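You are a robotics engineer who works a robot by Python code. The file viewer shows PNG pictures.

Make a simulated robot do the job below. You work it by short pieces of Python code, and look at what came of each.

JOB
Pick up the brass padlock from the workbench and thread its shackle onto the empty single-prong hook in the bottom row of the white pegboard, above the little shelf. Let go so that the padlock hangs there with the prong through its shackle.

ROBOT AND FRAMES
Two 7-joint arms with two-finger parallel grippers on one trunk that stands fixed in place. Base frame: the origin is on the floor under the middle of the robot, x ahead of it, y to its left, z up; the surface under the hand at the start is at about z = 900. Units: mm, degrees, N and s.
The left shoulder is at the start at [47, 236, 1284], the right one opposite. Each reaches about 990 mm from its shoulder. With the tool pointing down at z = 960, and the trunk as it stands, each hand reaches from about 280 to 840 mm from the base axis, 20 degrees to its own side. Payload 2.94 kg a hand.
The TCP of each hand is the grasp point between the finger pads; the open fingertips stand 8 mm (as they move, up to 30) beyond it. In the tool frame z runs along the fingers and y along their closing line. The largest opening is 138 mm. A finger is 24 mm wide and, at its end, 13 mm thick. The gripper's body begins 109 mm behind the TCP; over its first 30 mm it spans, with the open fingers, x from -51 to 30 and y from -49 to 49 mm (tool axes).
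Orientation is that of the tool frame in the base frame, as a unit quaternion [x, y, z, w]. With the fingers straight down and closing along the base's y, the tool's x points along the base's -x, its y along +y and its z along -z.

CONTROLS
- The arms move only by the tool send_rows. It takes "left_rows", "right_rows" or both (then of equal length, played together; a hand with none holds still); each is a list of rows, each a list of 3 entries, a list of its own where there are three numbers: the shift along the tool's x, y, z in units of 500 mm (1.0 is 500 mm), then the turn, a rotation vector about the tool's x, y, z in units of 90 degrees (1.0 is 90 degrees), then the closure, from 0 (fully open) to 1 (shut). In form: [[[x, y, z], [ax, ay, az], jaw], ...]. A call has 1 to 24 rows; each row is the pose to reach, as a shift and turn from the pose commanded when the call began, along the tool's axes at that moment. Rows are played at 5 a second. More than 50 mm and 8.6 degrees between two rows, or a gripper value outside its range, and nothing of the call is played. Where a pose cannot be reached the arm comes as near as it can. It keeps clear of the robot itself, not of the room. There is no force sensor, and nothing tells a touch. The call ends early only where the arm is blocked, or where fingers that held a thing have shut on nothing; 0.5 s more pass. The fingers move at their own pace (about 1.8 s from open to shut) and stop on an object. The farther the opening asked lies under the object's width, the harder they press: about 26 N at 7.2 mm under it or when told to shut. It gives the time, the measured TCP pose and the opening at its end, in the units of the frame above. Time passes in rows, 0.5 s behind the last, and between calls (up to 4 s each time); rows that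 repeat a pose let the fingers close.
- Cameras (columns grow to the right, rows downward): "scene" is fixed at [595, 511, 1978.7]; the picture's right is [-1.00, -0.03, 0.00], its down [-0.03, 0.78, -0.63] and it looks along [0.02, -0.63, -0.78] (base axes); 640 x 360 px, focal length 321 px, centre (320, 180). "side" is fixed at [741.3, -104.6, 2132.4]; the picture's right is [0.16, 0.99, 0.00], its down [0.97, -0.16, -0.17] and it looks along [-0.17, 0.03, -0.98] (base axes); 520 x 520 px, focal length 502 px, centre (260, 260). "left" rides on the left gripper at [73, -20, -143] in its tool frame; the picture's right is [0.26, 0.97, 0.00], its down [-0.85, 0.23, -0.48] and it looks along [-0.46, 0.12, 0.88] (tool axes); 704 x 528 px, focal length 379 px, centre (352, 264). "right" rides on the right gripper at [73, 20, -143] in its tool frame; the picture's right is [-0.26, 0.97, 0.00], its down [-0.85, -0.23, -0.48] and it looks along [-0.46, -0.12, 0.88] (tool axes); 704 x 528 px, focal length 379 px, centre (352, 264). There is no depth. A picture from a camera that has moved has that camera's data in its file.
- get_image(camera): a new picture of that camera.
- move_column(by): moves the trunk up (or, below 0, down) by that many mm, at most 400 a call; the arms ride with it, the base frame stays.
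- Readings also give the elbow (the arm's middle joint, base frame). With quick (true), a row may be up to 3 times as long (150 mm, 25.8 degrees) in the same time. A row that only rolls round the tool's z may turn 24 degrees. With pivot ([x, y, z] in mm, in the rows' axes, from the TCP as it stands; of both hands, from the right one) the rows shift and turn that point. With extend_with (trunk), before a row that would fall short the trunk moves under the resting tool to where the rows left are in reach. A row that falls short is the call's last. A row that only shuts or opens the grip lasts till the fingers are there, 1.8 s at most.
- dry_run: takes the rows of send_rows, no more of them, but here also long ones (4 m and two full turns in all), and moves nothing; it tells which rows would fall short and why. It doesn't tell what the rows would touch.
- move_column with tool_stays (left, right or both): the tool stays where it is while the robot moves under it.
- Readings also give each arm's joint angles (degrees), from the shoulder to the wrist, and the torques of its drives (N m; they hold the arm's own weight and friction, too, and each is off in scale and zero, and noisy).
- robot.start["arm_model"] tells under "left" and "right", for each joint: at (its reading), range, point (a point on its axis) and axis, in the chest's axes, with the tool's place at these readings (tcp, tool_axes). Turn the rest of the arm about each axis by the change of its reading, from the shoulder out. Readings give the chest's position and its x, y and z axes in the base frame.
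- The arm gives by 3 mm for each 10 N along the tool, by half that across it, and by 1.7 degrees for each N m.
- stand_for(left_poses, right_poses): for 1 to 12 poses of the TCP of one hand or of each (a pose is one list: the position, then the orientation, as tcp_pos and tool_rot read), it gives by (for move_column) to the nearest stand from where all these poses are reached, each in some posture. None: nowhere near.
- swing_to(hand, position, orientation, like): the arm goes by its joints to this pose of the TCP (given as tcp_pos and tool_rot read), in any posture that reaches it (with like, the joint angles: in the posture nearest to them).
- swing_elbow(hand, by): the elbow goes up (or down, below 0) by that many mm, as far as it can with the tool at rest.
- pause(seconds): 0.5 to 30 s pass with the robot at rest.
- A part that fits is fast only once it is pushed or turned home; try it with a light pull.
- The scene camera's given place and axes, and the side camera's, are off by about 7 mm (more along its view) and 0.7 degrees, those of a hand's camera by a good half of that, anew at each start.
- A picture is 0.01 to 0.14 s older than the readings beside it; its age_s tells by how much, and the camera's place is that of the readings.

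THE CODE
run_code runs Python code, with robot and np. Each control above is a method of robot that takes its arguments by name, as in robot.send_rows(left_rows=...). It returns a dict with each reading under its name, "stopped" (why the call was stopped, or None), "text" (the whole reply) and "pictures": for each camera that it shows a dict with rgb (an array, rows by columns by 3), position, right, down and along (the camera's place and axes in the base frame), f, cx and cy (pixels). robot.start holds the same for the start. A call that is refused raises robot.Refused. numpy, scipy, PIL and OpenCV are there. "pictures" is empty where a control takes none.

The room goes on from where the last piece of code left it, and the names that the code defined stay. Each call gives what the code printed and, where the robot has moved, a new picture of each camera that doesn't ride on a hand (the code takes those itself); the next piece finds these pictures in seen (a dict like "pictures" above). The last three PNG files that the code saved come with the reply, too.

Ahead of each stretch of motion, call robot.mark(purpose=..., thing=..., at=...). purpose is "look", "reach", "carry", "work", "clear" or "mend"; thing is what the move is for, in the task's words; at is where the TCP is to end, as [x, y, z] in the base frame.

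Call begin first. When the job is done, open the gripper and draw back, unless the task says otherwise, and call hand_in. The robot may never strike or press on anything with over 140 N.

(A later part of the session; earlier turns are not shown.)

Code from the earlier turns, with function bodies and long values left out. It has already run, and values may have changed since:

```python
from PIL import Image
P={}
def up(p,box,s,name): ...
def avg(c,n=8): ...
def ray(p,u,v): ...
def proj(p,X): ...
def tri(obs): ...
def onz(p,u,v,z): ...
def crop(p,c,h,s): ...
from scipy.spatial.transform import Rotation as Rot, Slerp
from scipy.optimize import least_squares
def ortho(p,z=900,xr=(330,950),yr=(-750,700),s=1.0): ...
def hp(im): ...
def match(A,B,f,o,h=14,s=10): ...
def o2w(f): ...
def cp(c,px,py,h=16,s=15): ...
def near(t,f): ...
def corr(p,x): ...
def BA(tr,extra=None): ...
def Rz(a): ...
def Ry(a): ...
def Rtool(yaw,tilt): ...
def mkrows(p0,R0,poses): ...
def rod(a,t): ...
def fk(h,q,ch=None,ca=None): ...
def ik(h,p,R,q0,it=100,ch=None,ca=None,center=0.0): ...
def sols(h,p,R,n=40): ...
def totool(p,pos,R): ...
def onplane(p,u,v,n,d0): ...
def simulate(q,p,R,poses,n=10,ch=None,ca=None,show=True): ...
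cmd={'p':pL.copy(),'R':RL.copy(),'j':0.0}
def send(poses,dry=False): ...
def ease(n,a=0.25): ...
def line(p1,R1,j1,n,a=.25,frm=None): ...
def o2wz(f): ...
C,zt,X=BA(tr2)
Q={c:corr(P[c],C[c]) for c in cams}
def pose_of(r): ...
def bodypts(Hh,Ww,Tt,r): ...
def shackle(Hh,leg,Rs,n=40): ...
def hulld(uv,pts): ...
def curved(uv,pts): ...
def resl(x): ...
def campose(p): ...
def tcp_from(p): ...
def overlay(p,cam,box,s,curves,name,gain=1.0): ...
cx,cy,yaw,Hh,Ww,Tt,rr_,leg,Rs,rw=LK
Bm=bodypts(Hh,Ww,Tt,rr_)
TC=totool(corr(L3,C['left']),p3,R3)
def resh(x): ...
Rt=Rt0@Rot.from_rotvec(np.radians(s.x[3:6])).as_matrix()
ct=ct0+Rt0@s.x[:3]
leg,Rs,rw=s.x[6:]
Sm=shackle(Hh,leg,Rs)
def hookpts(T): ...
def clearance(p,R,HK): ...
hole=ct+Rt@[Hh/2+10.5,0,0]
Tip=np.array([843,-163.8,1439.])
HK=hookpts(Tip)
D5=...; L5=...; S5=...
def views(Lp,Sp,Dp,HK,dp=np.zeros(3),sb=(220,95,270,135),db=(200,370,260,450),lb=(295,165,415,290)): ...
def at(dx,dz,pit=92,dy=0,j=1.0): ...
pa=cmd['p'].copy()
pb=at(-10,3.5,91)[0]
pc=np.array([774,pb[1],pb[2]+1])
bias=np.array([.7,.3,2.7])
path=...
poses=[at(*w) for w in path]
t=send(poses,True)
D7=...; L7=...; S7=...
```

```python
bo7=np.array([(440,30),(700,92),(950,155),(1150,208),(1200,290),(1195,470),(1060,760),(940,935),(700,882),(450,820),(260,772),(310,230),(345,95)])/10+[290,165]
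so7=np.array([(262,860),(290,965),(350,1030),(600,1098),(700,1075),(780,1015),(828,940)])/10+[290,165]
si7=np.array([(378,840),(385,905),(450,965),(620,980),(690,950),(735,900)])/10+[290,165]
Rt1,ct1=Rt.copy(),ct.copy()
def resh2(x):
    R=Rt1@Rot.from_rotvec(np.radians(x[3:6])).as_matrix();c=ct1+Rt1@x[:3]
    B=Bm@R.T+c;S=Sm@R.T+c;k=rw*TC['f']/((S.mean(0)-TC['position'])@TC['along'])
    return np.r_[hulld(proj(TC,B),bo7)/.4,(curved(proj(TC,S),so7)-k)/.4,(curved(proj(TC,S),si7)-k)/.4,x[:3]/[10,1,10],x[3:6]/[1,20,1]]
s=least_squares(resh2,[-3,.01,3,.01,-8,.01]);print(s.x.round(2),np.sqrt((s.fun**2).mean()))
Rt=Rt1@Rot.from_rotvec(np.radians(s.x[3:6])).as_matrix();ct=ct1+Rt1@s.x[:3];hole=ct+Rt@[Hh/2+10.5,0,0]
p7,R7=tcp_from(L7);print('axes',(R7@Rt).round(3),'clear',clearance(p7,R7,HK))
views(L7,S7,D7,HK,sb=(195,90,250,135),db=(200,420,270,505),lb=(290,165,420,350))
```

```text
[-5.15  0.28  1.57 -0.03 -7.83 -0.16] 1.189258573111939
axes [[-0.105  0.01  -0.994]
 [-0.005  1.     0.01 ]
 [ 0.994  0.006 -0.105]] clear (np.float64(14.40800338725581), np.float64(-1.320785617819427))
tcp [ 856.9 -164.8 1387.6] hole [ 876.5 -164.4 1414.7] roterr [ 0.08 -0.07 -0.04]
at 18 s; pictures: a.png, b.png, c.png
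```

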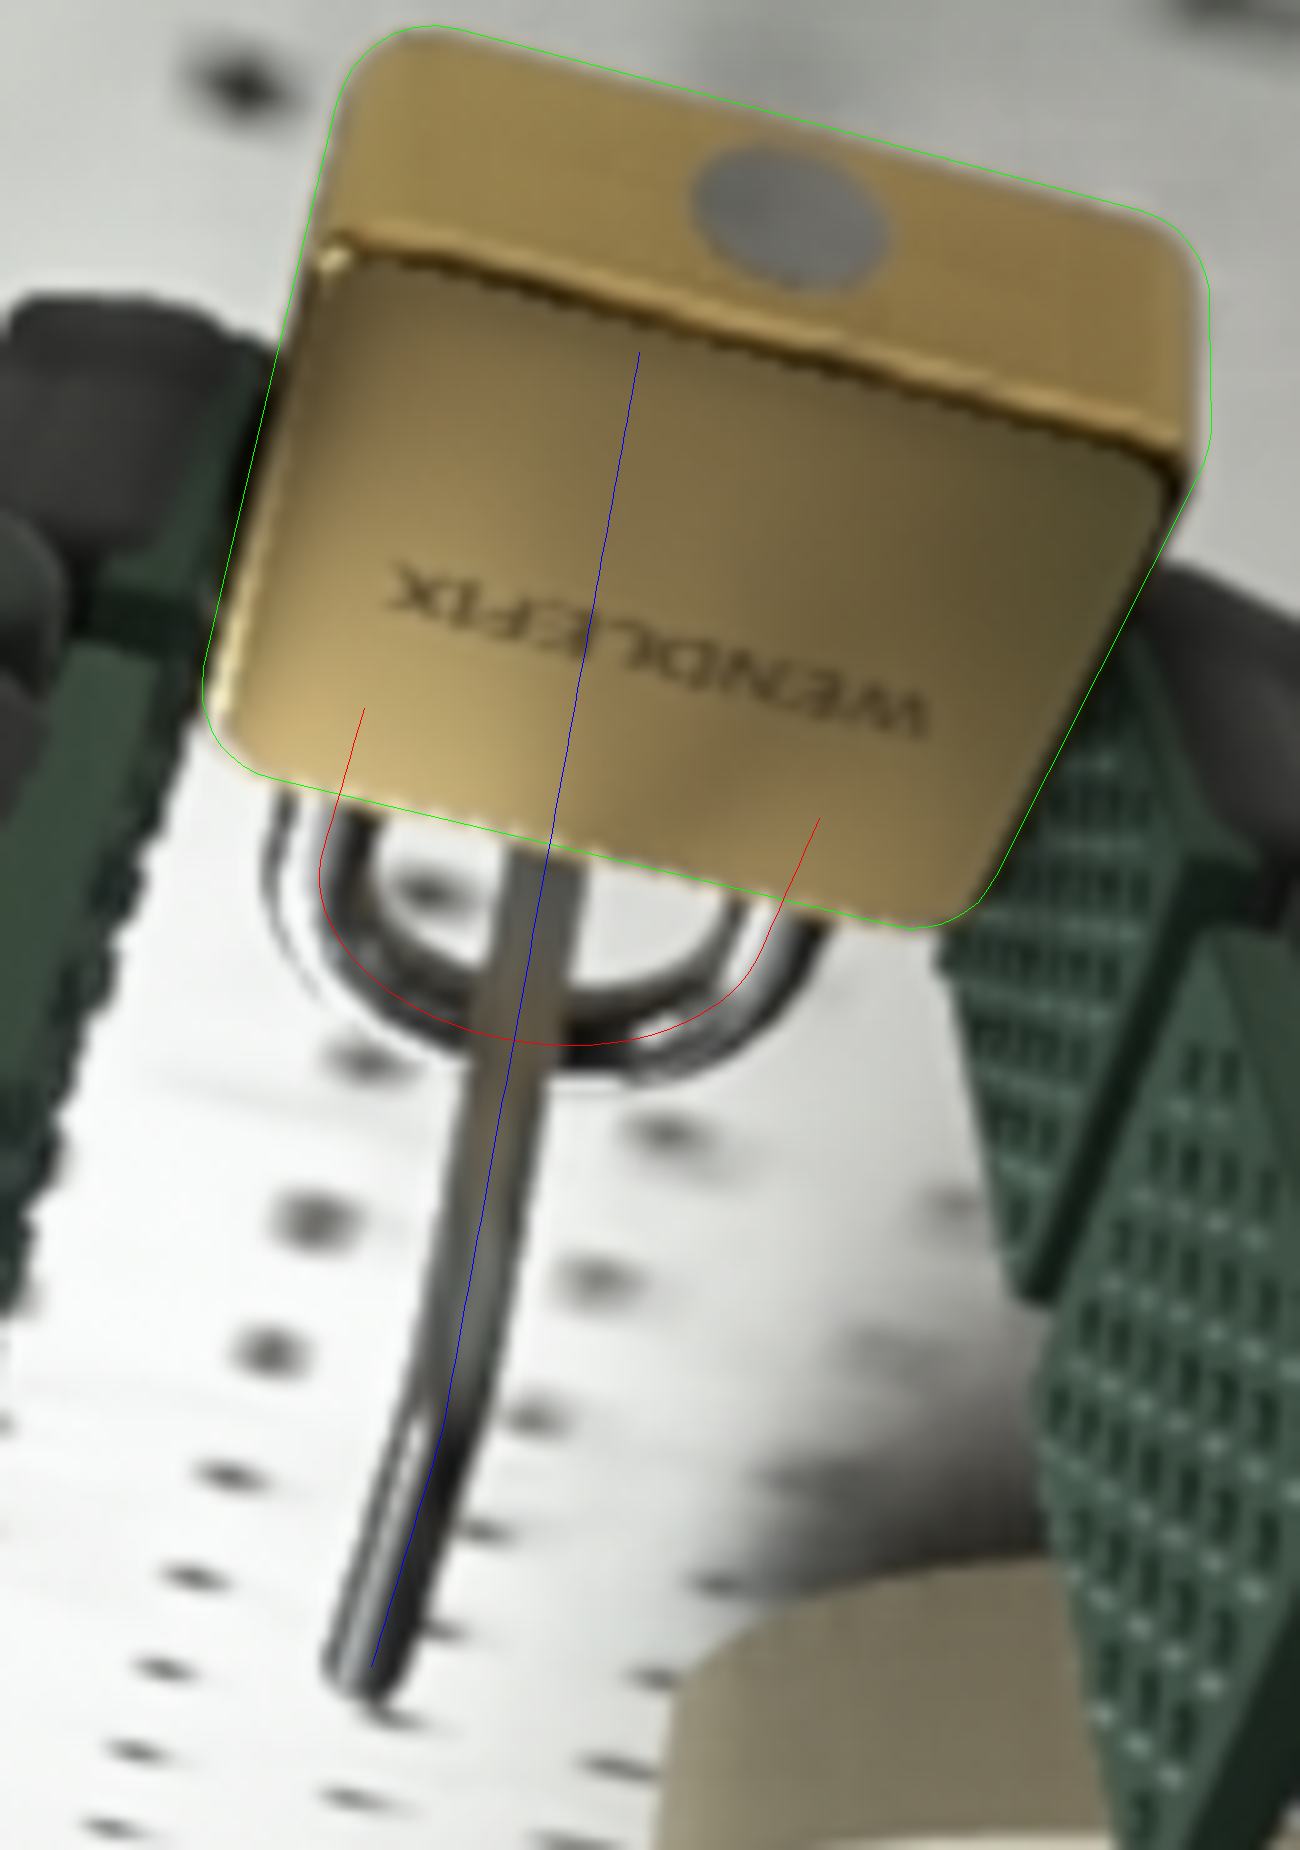

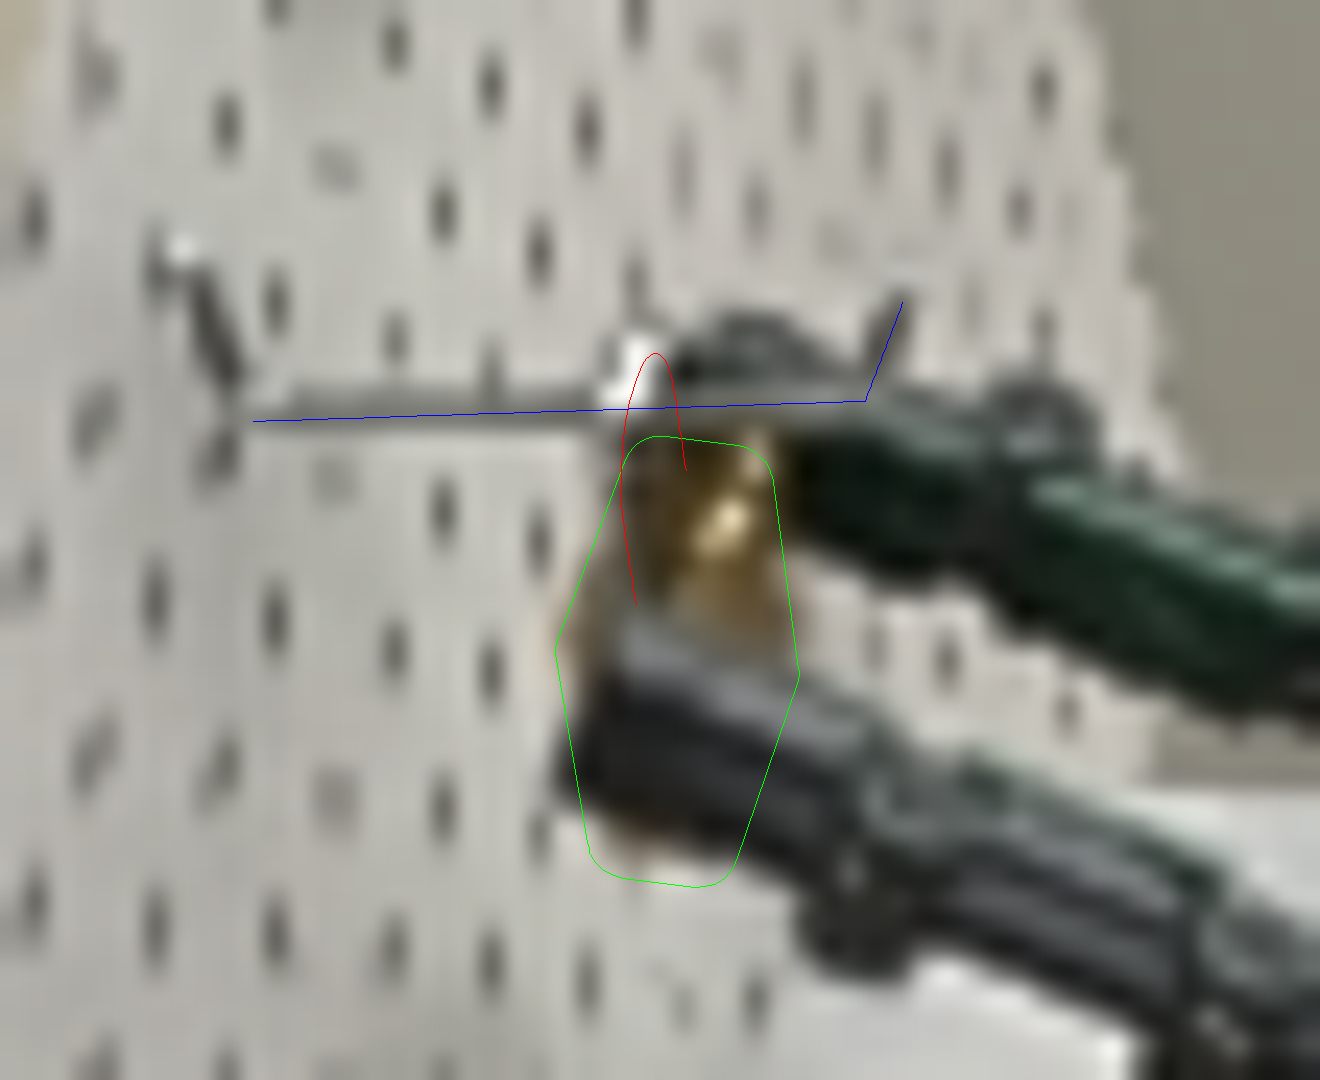

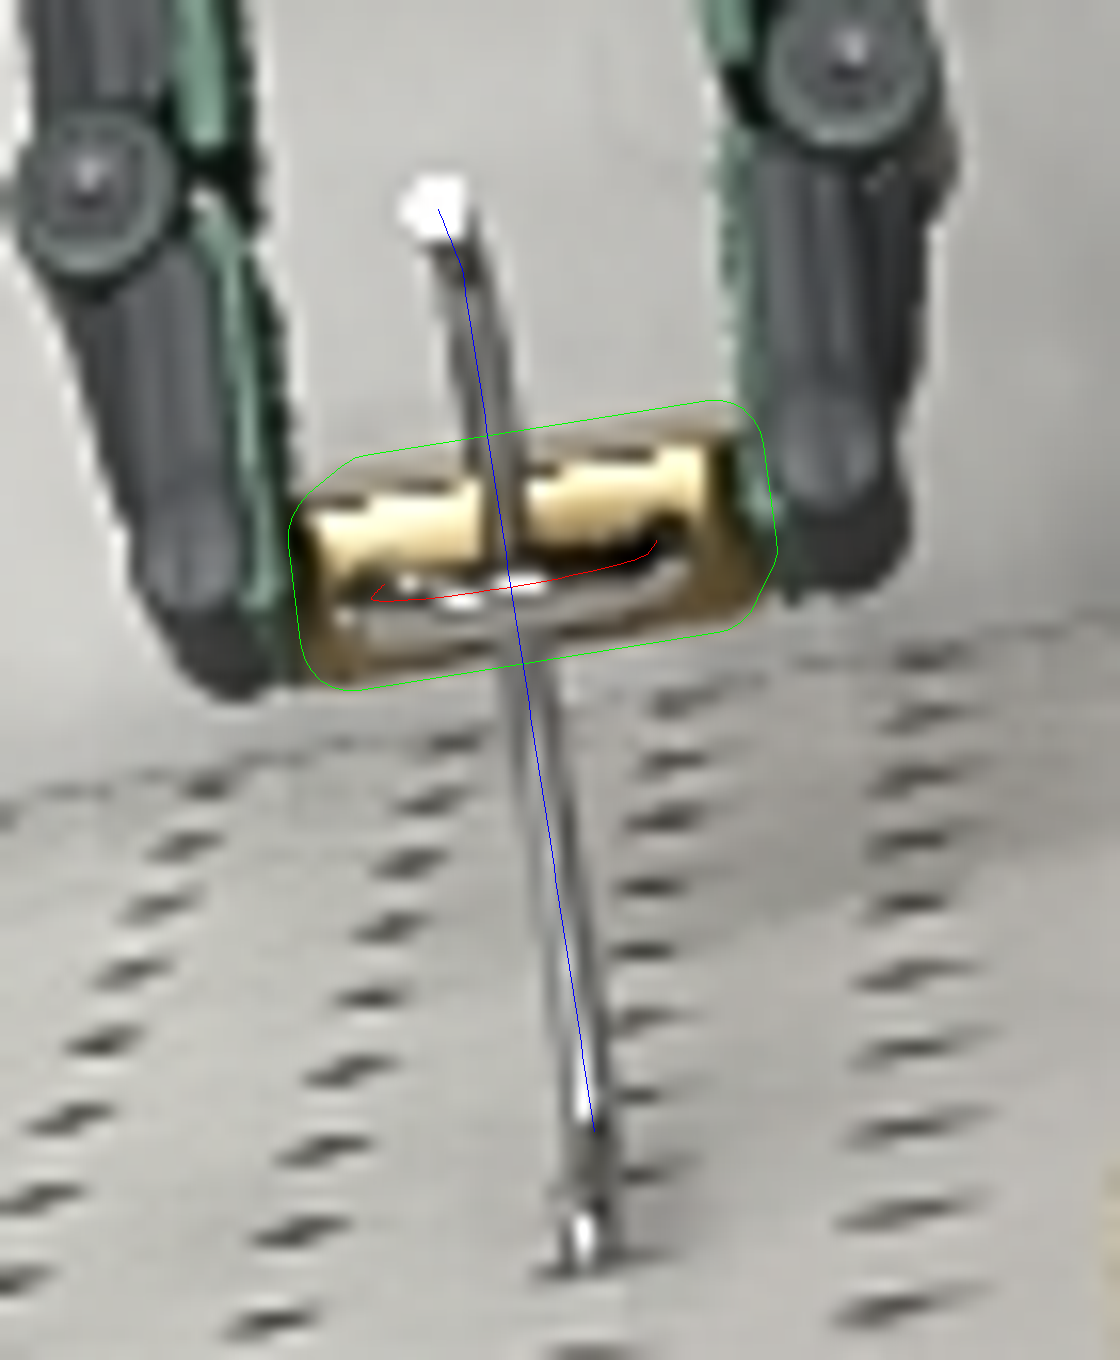

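```python
pe=cmd['p']+np.array([-105.,0,-45])
poses=[(cmd['p'],cmd['R'],.5)]+line(pe,cmd['R'],.3,7,a=.35,frm=(cmd['p'],cmd['R'],.5))
t=send(poses,True);print(t)
if t.startswith('every row'):
    robot.mark(purpose='clear',thing='brass padlock',at=[float(v) for v in pe])
    r8=send(poses)
    L8=avg('left',1);S8=avg('scene',1);D8=avg('side',1)
    up(L8,(200,130,500,400),4,'a.png');up(S8,(185,80,285,150),12,'b.png');up(D8,(180,390,290,510),9,'c.png')
```

```text
every row is in reach
stopped None pos [751.0, -165.0, 1341.4] err [-2.  -0.7  1. ] [-0.06  0.01 -0.1 ] open 95.0
[136.5, -6.0, -134.6, 65.7, -144.9, 79.3, -39.1] [22.22, 20.61, 1.44, -9.16, -1.93, 1.64, -0.06] [311.7, 10.5, 1433.4] [17.2, 0.8, 1245.5]
at 20 s; pictures: scene, side, a.png, b.png, c.png
```

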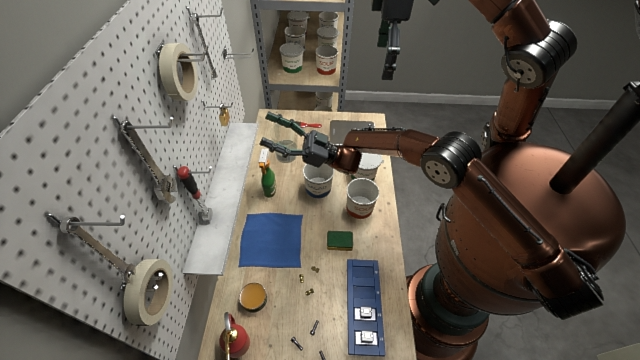

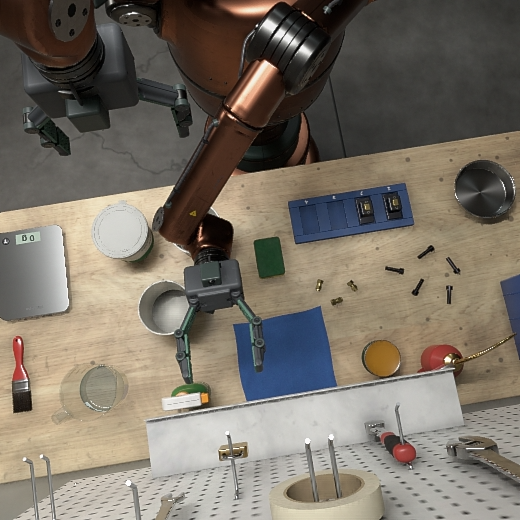

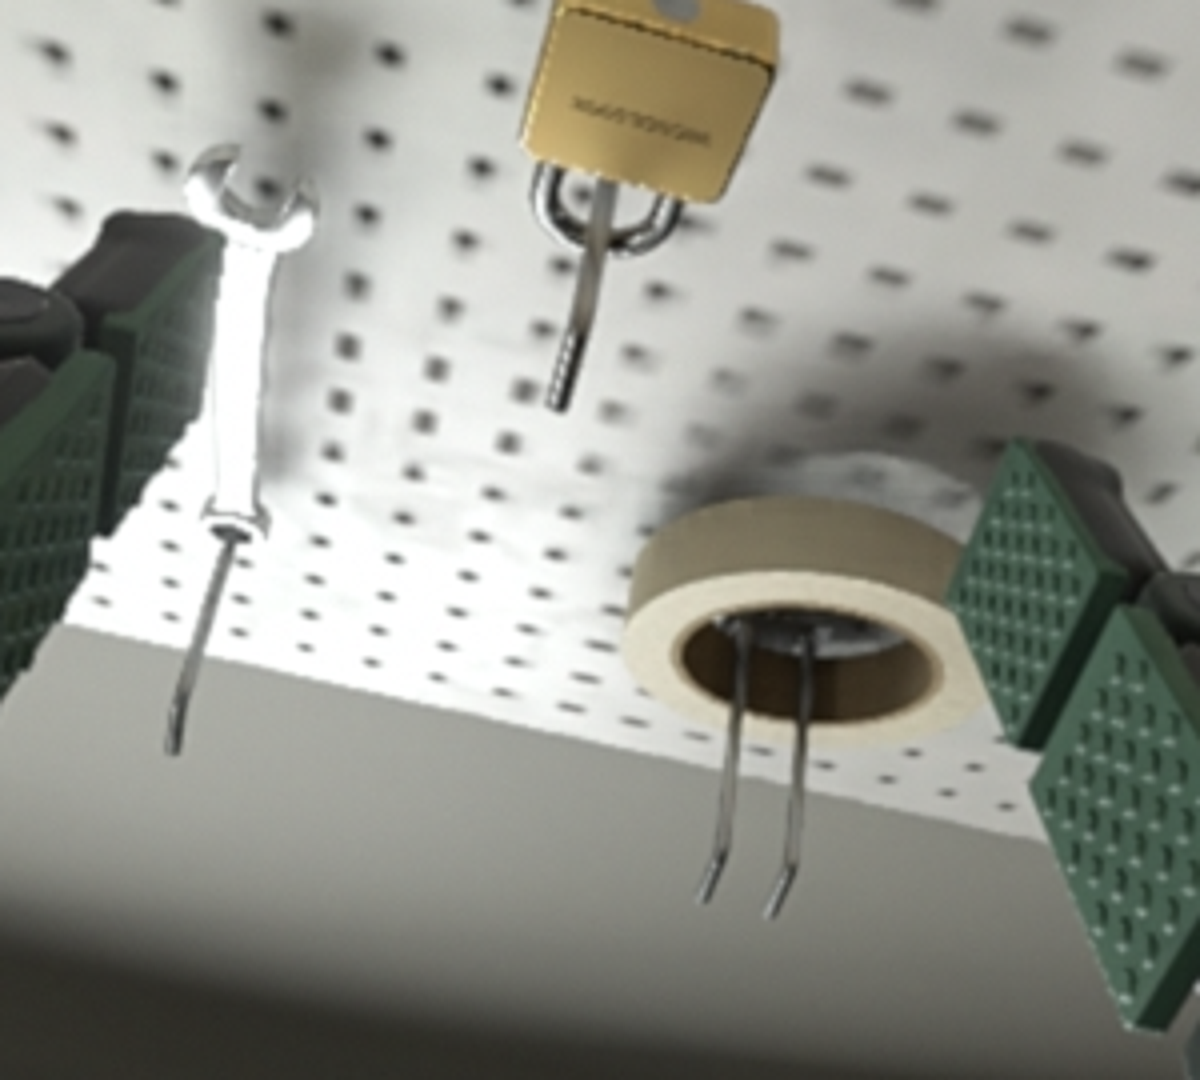

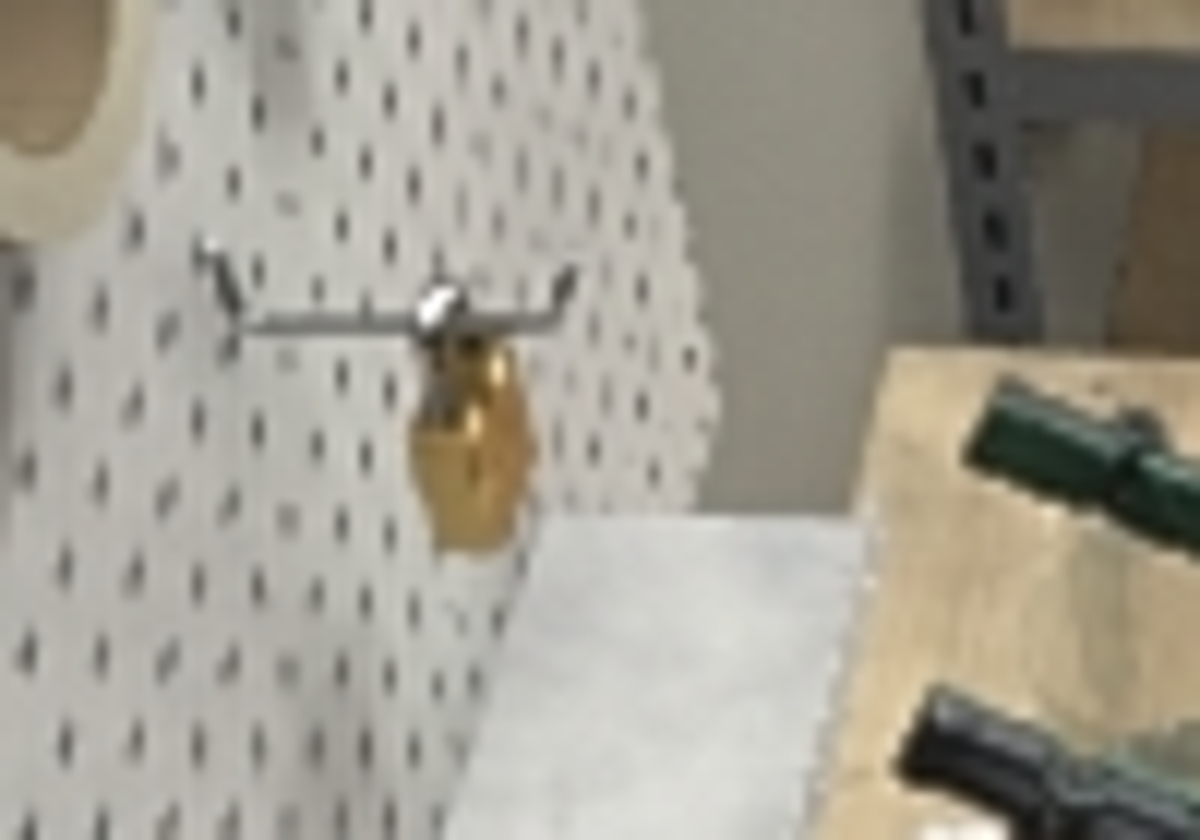

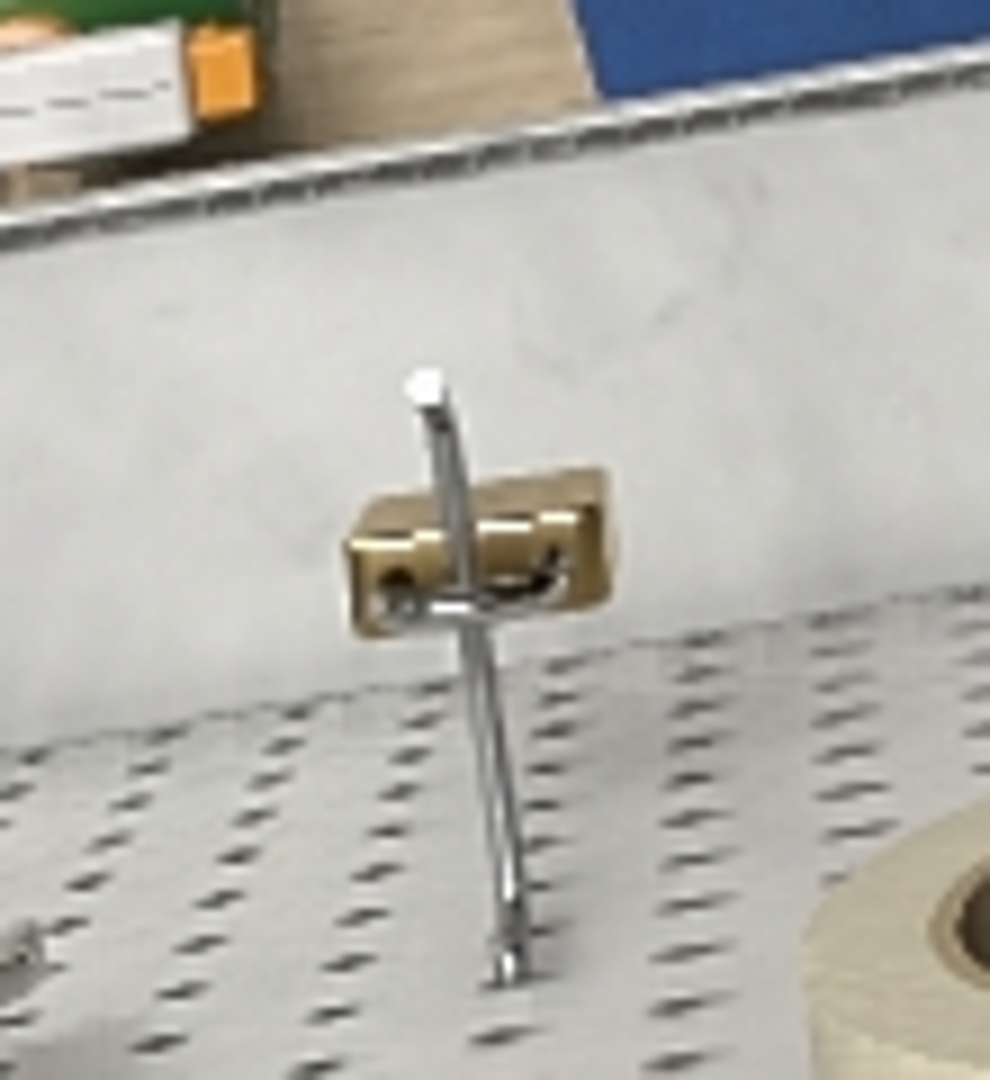

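```python
ims=[robot.get_image(camera='left') for i in range(3)]
print([i['text'] for i in ims])
W=Image.new('RGB',(1600,400))
for i,p in enumerate([L8]+[x['pictures']['left'] for x in ims]): W.paste(crop(p,(360,165),50,4),(400*i,0))
W.save('a.png')
D9=avg('side',3)
Image.fromarray(np.clip(abs(D9['f32']-P['side']['f32'])*3,0,255).astype(np.uint8)).resize((1040,1040)).save('b.png')
```

```text
['taken', 'taken', 'taken']
at 20 s; pictures: a.png, b.png
```

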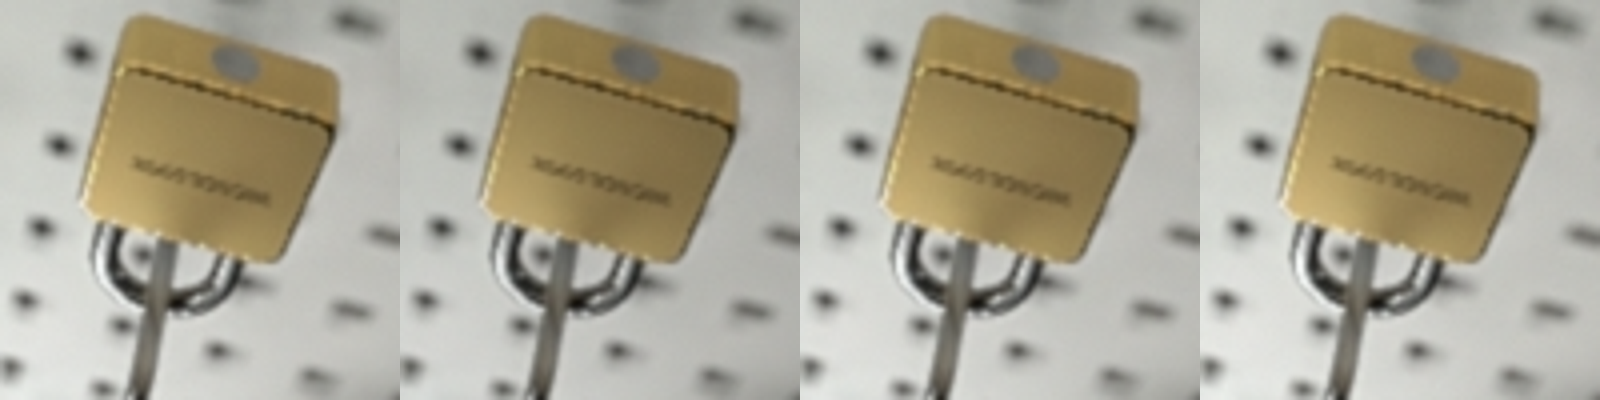

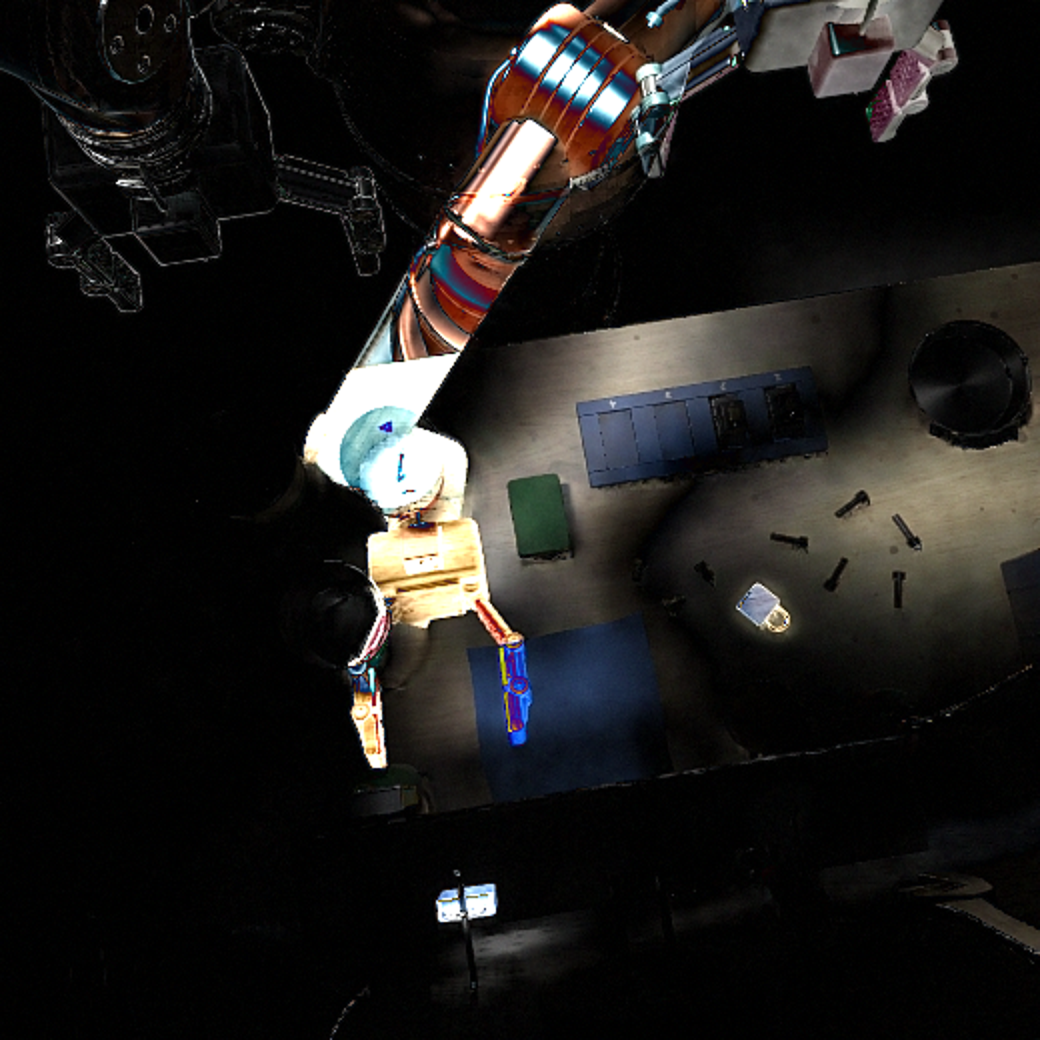

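Request:
hand_in()

```text
Handed in.
```

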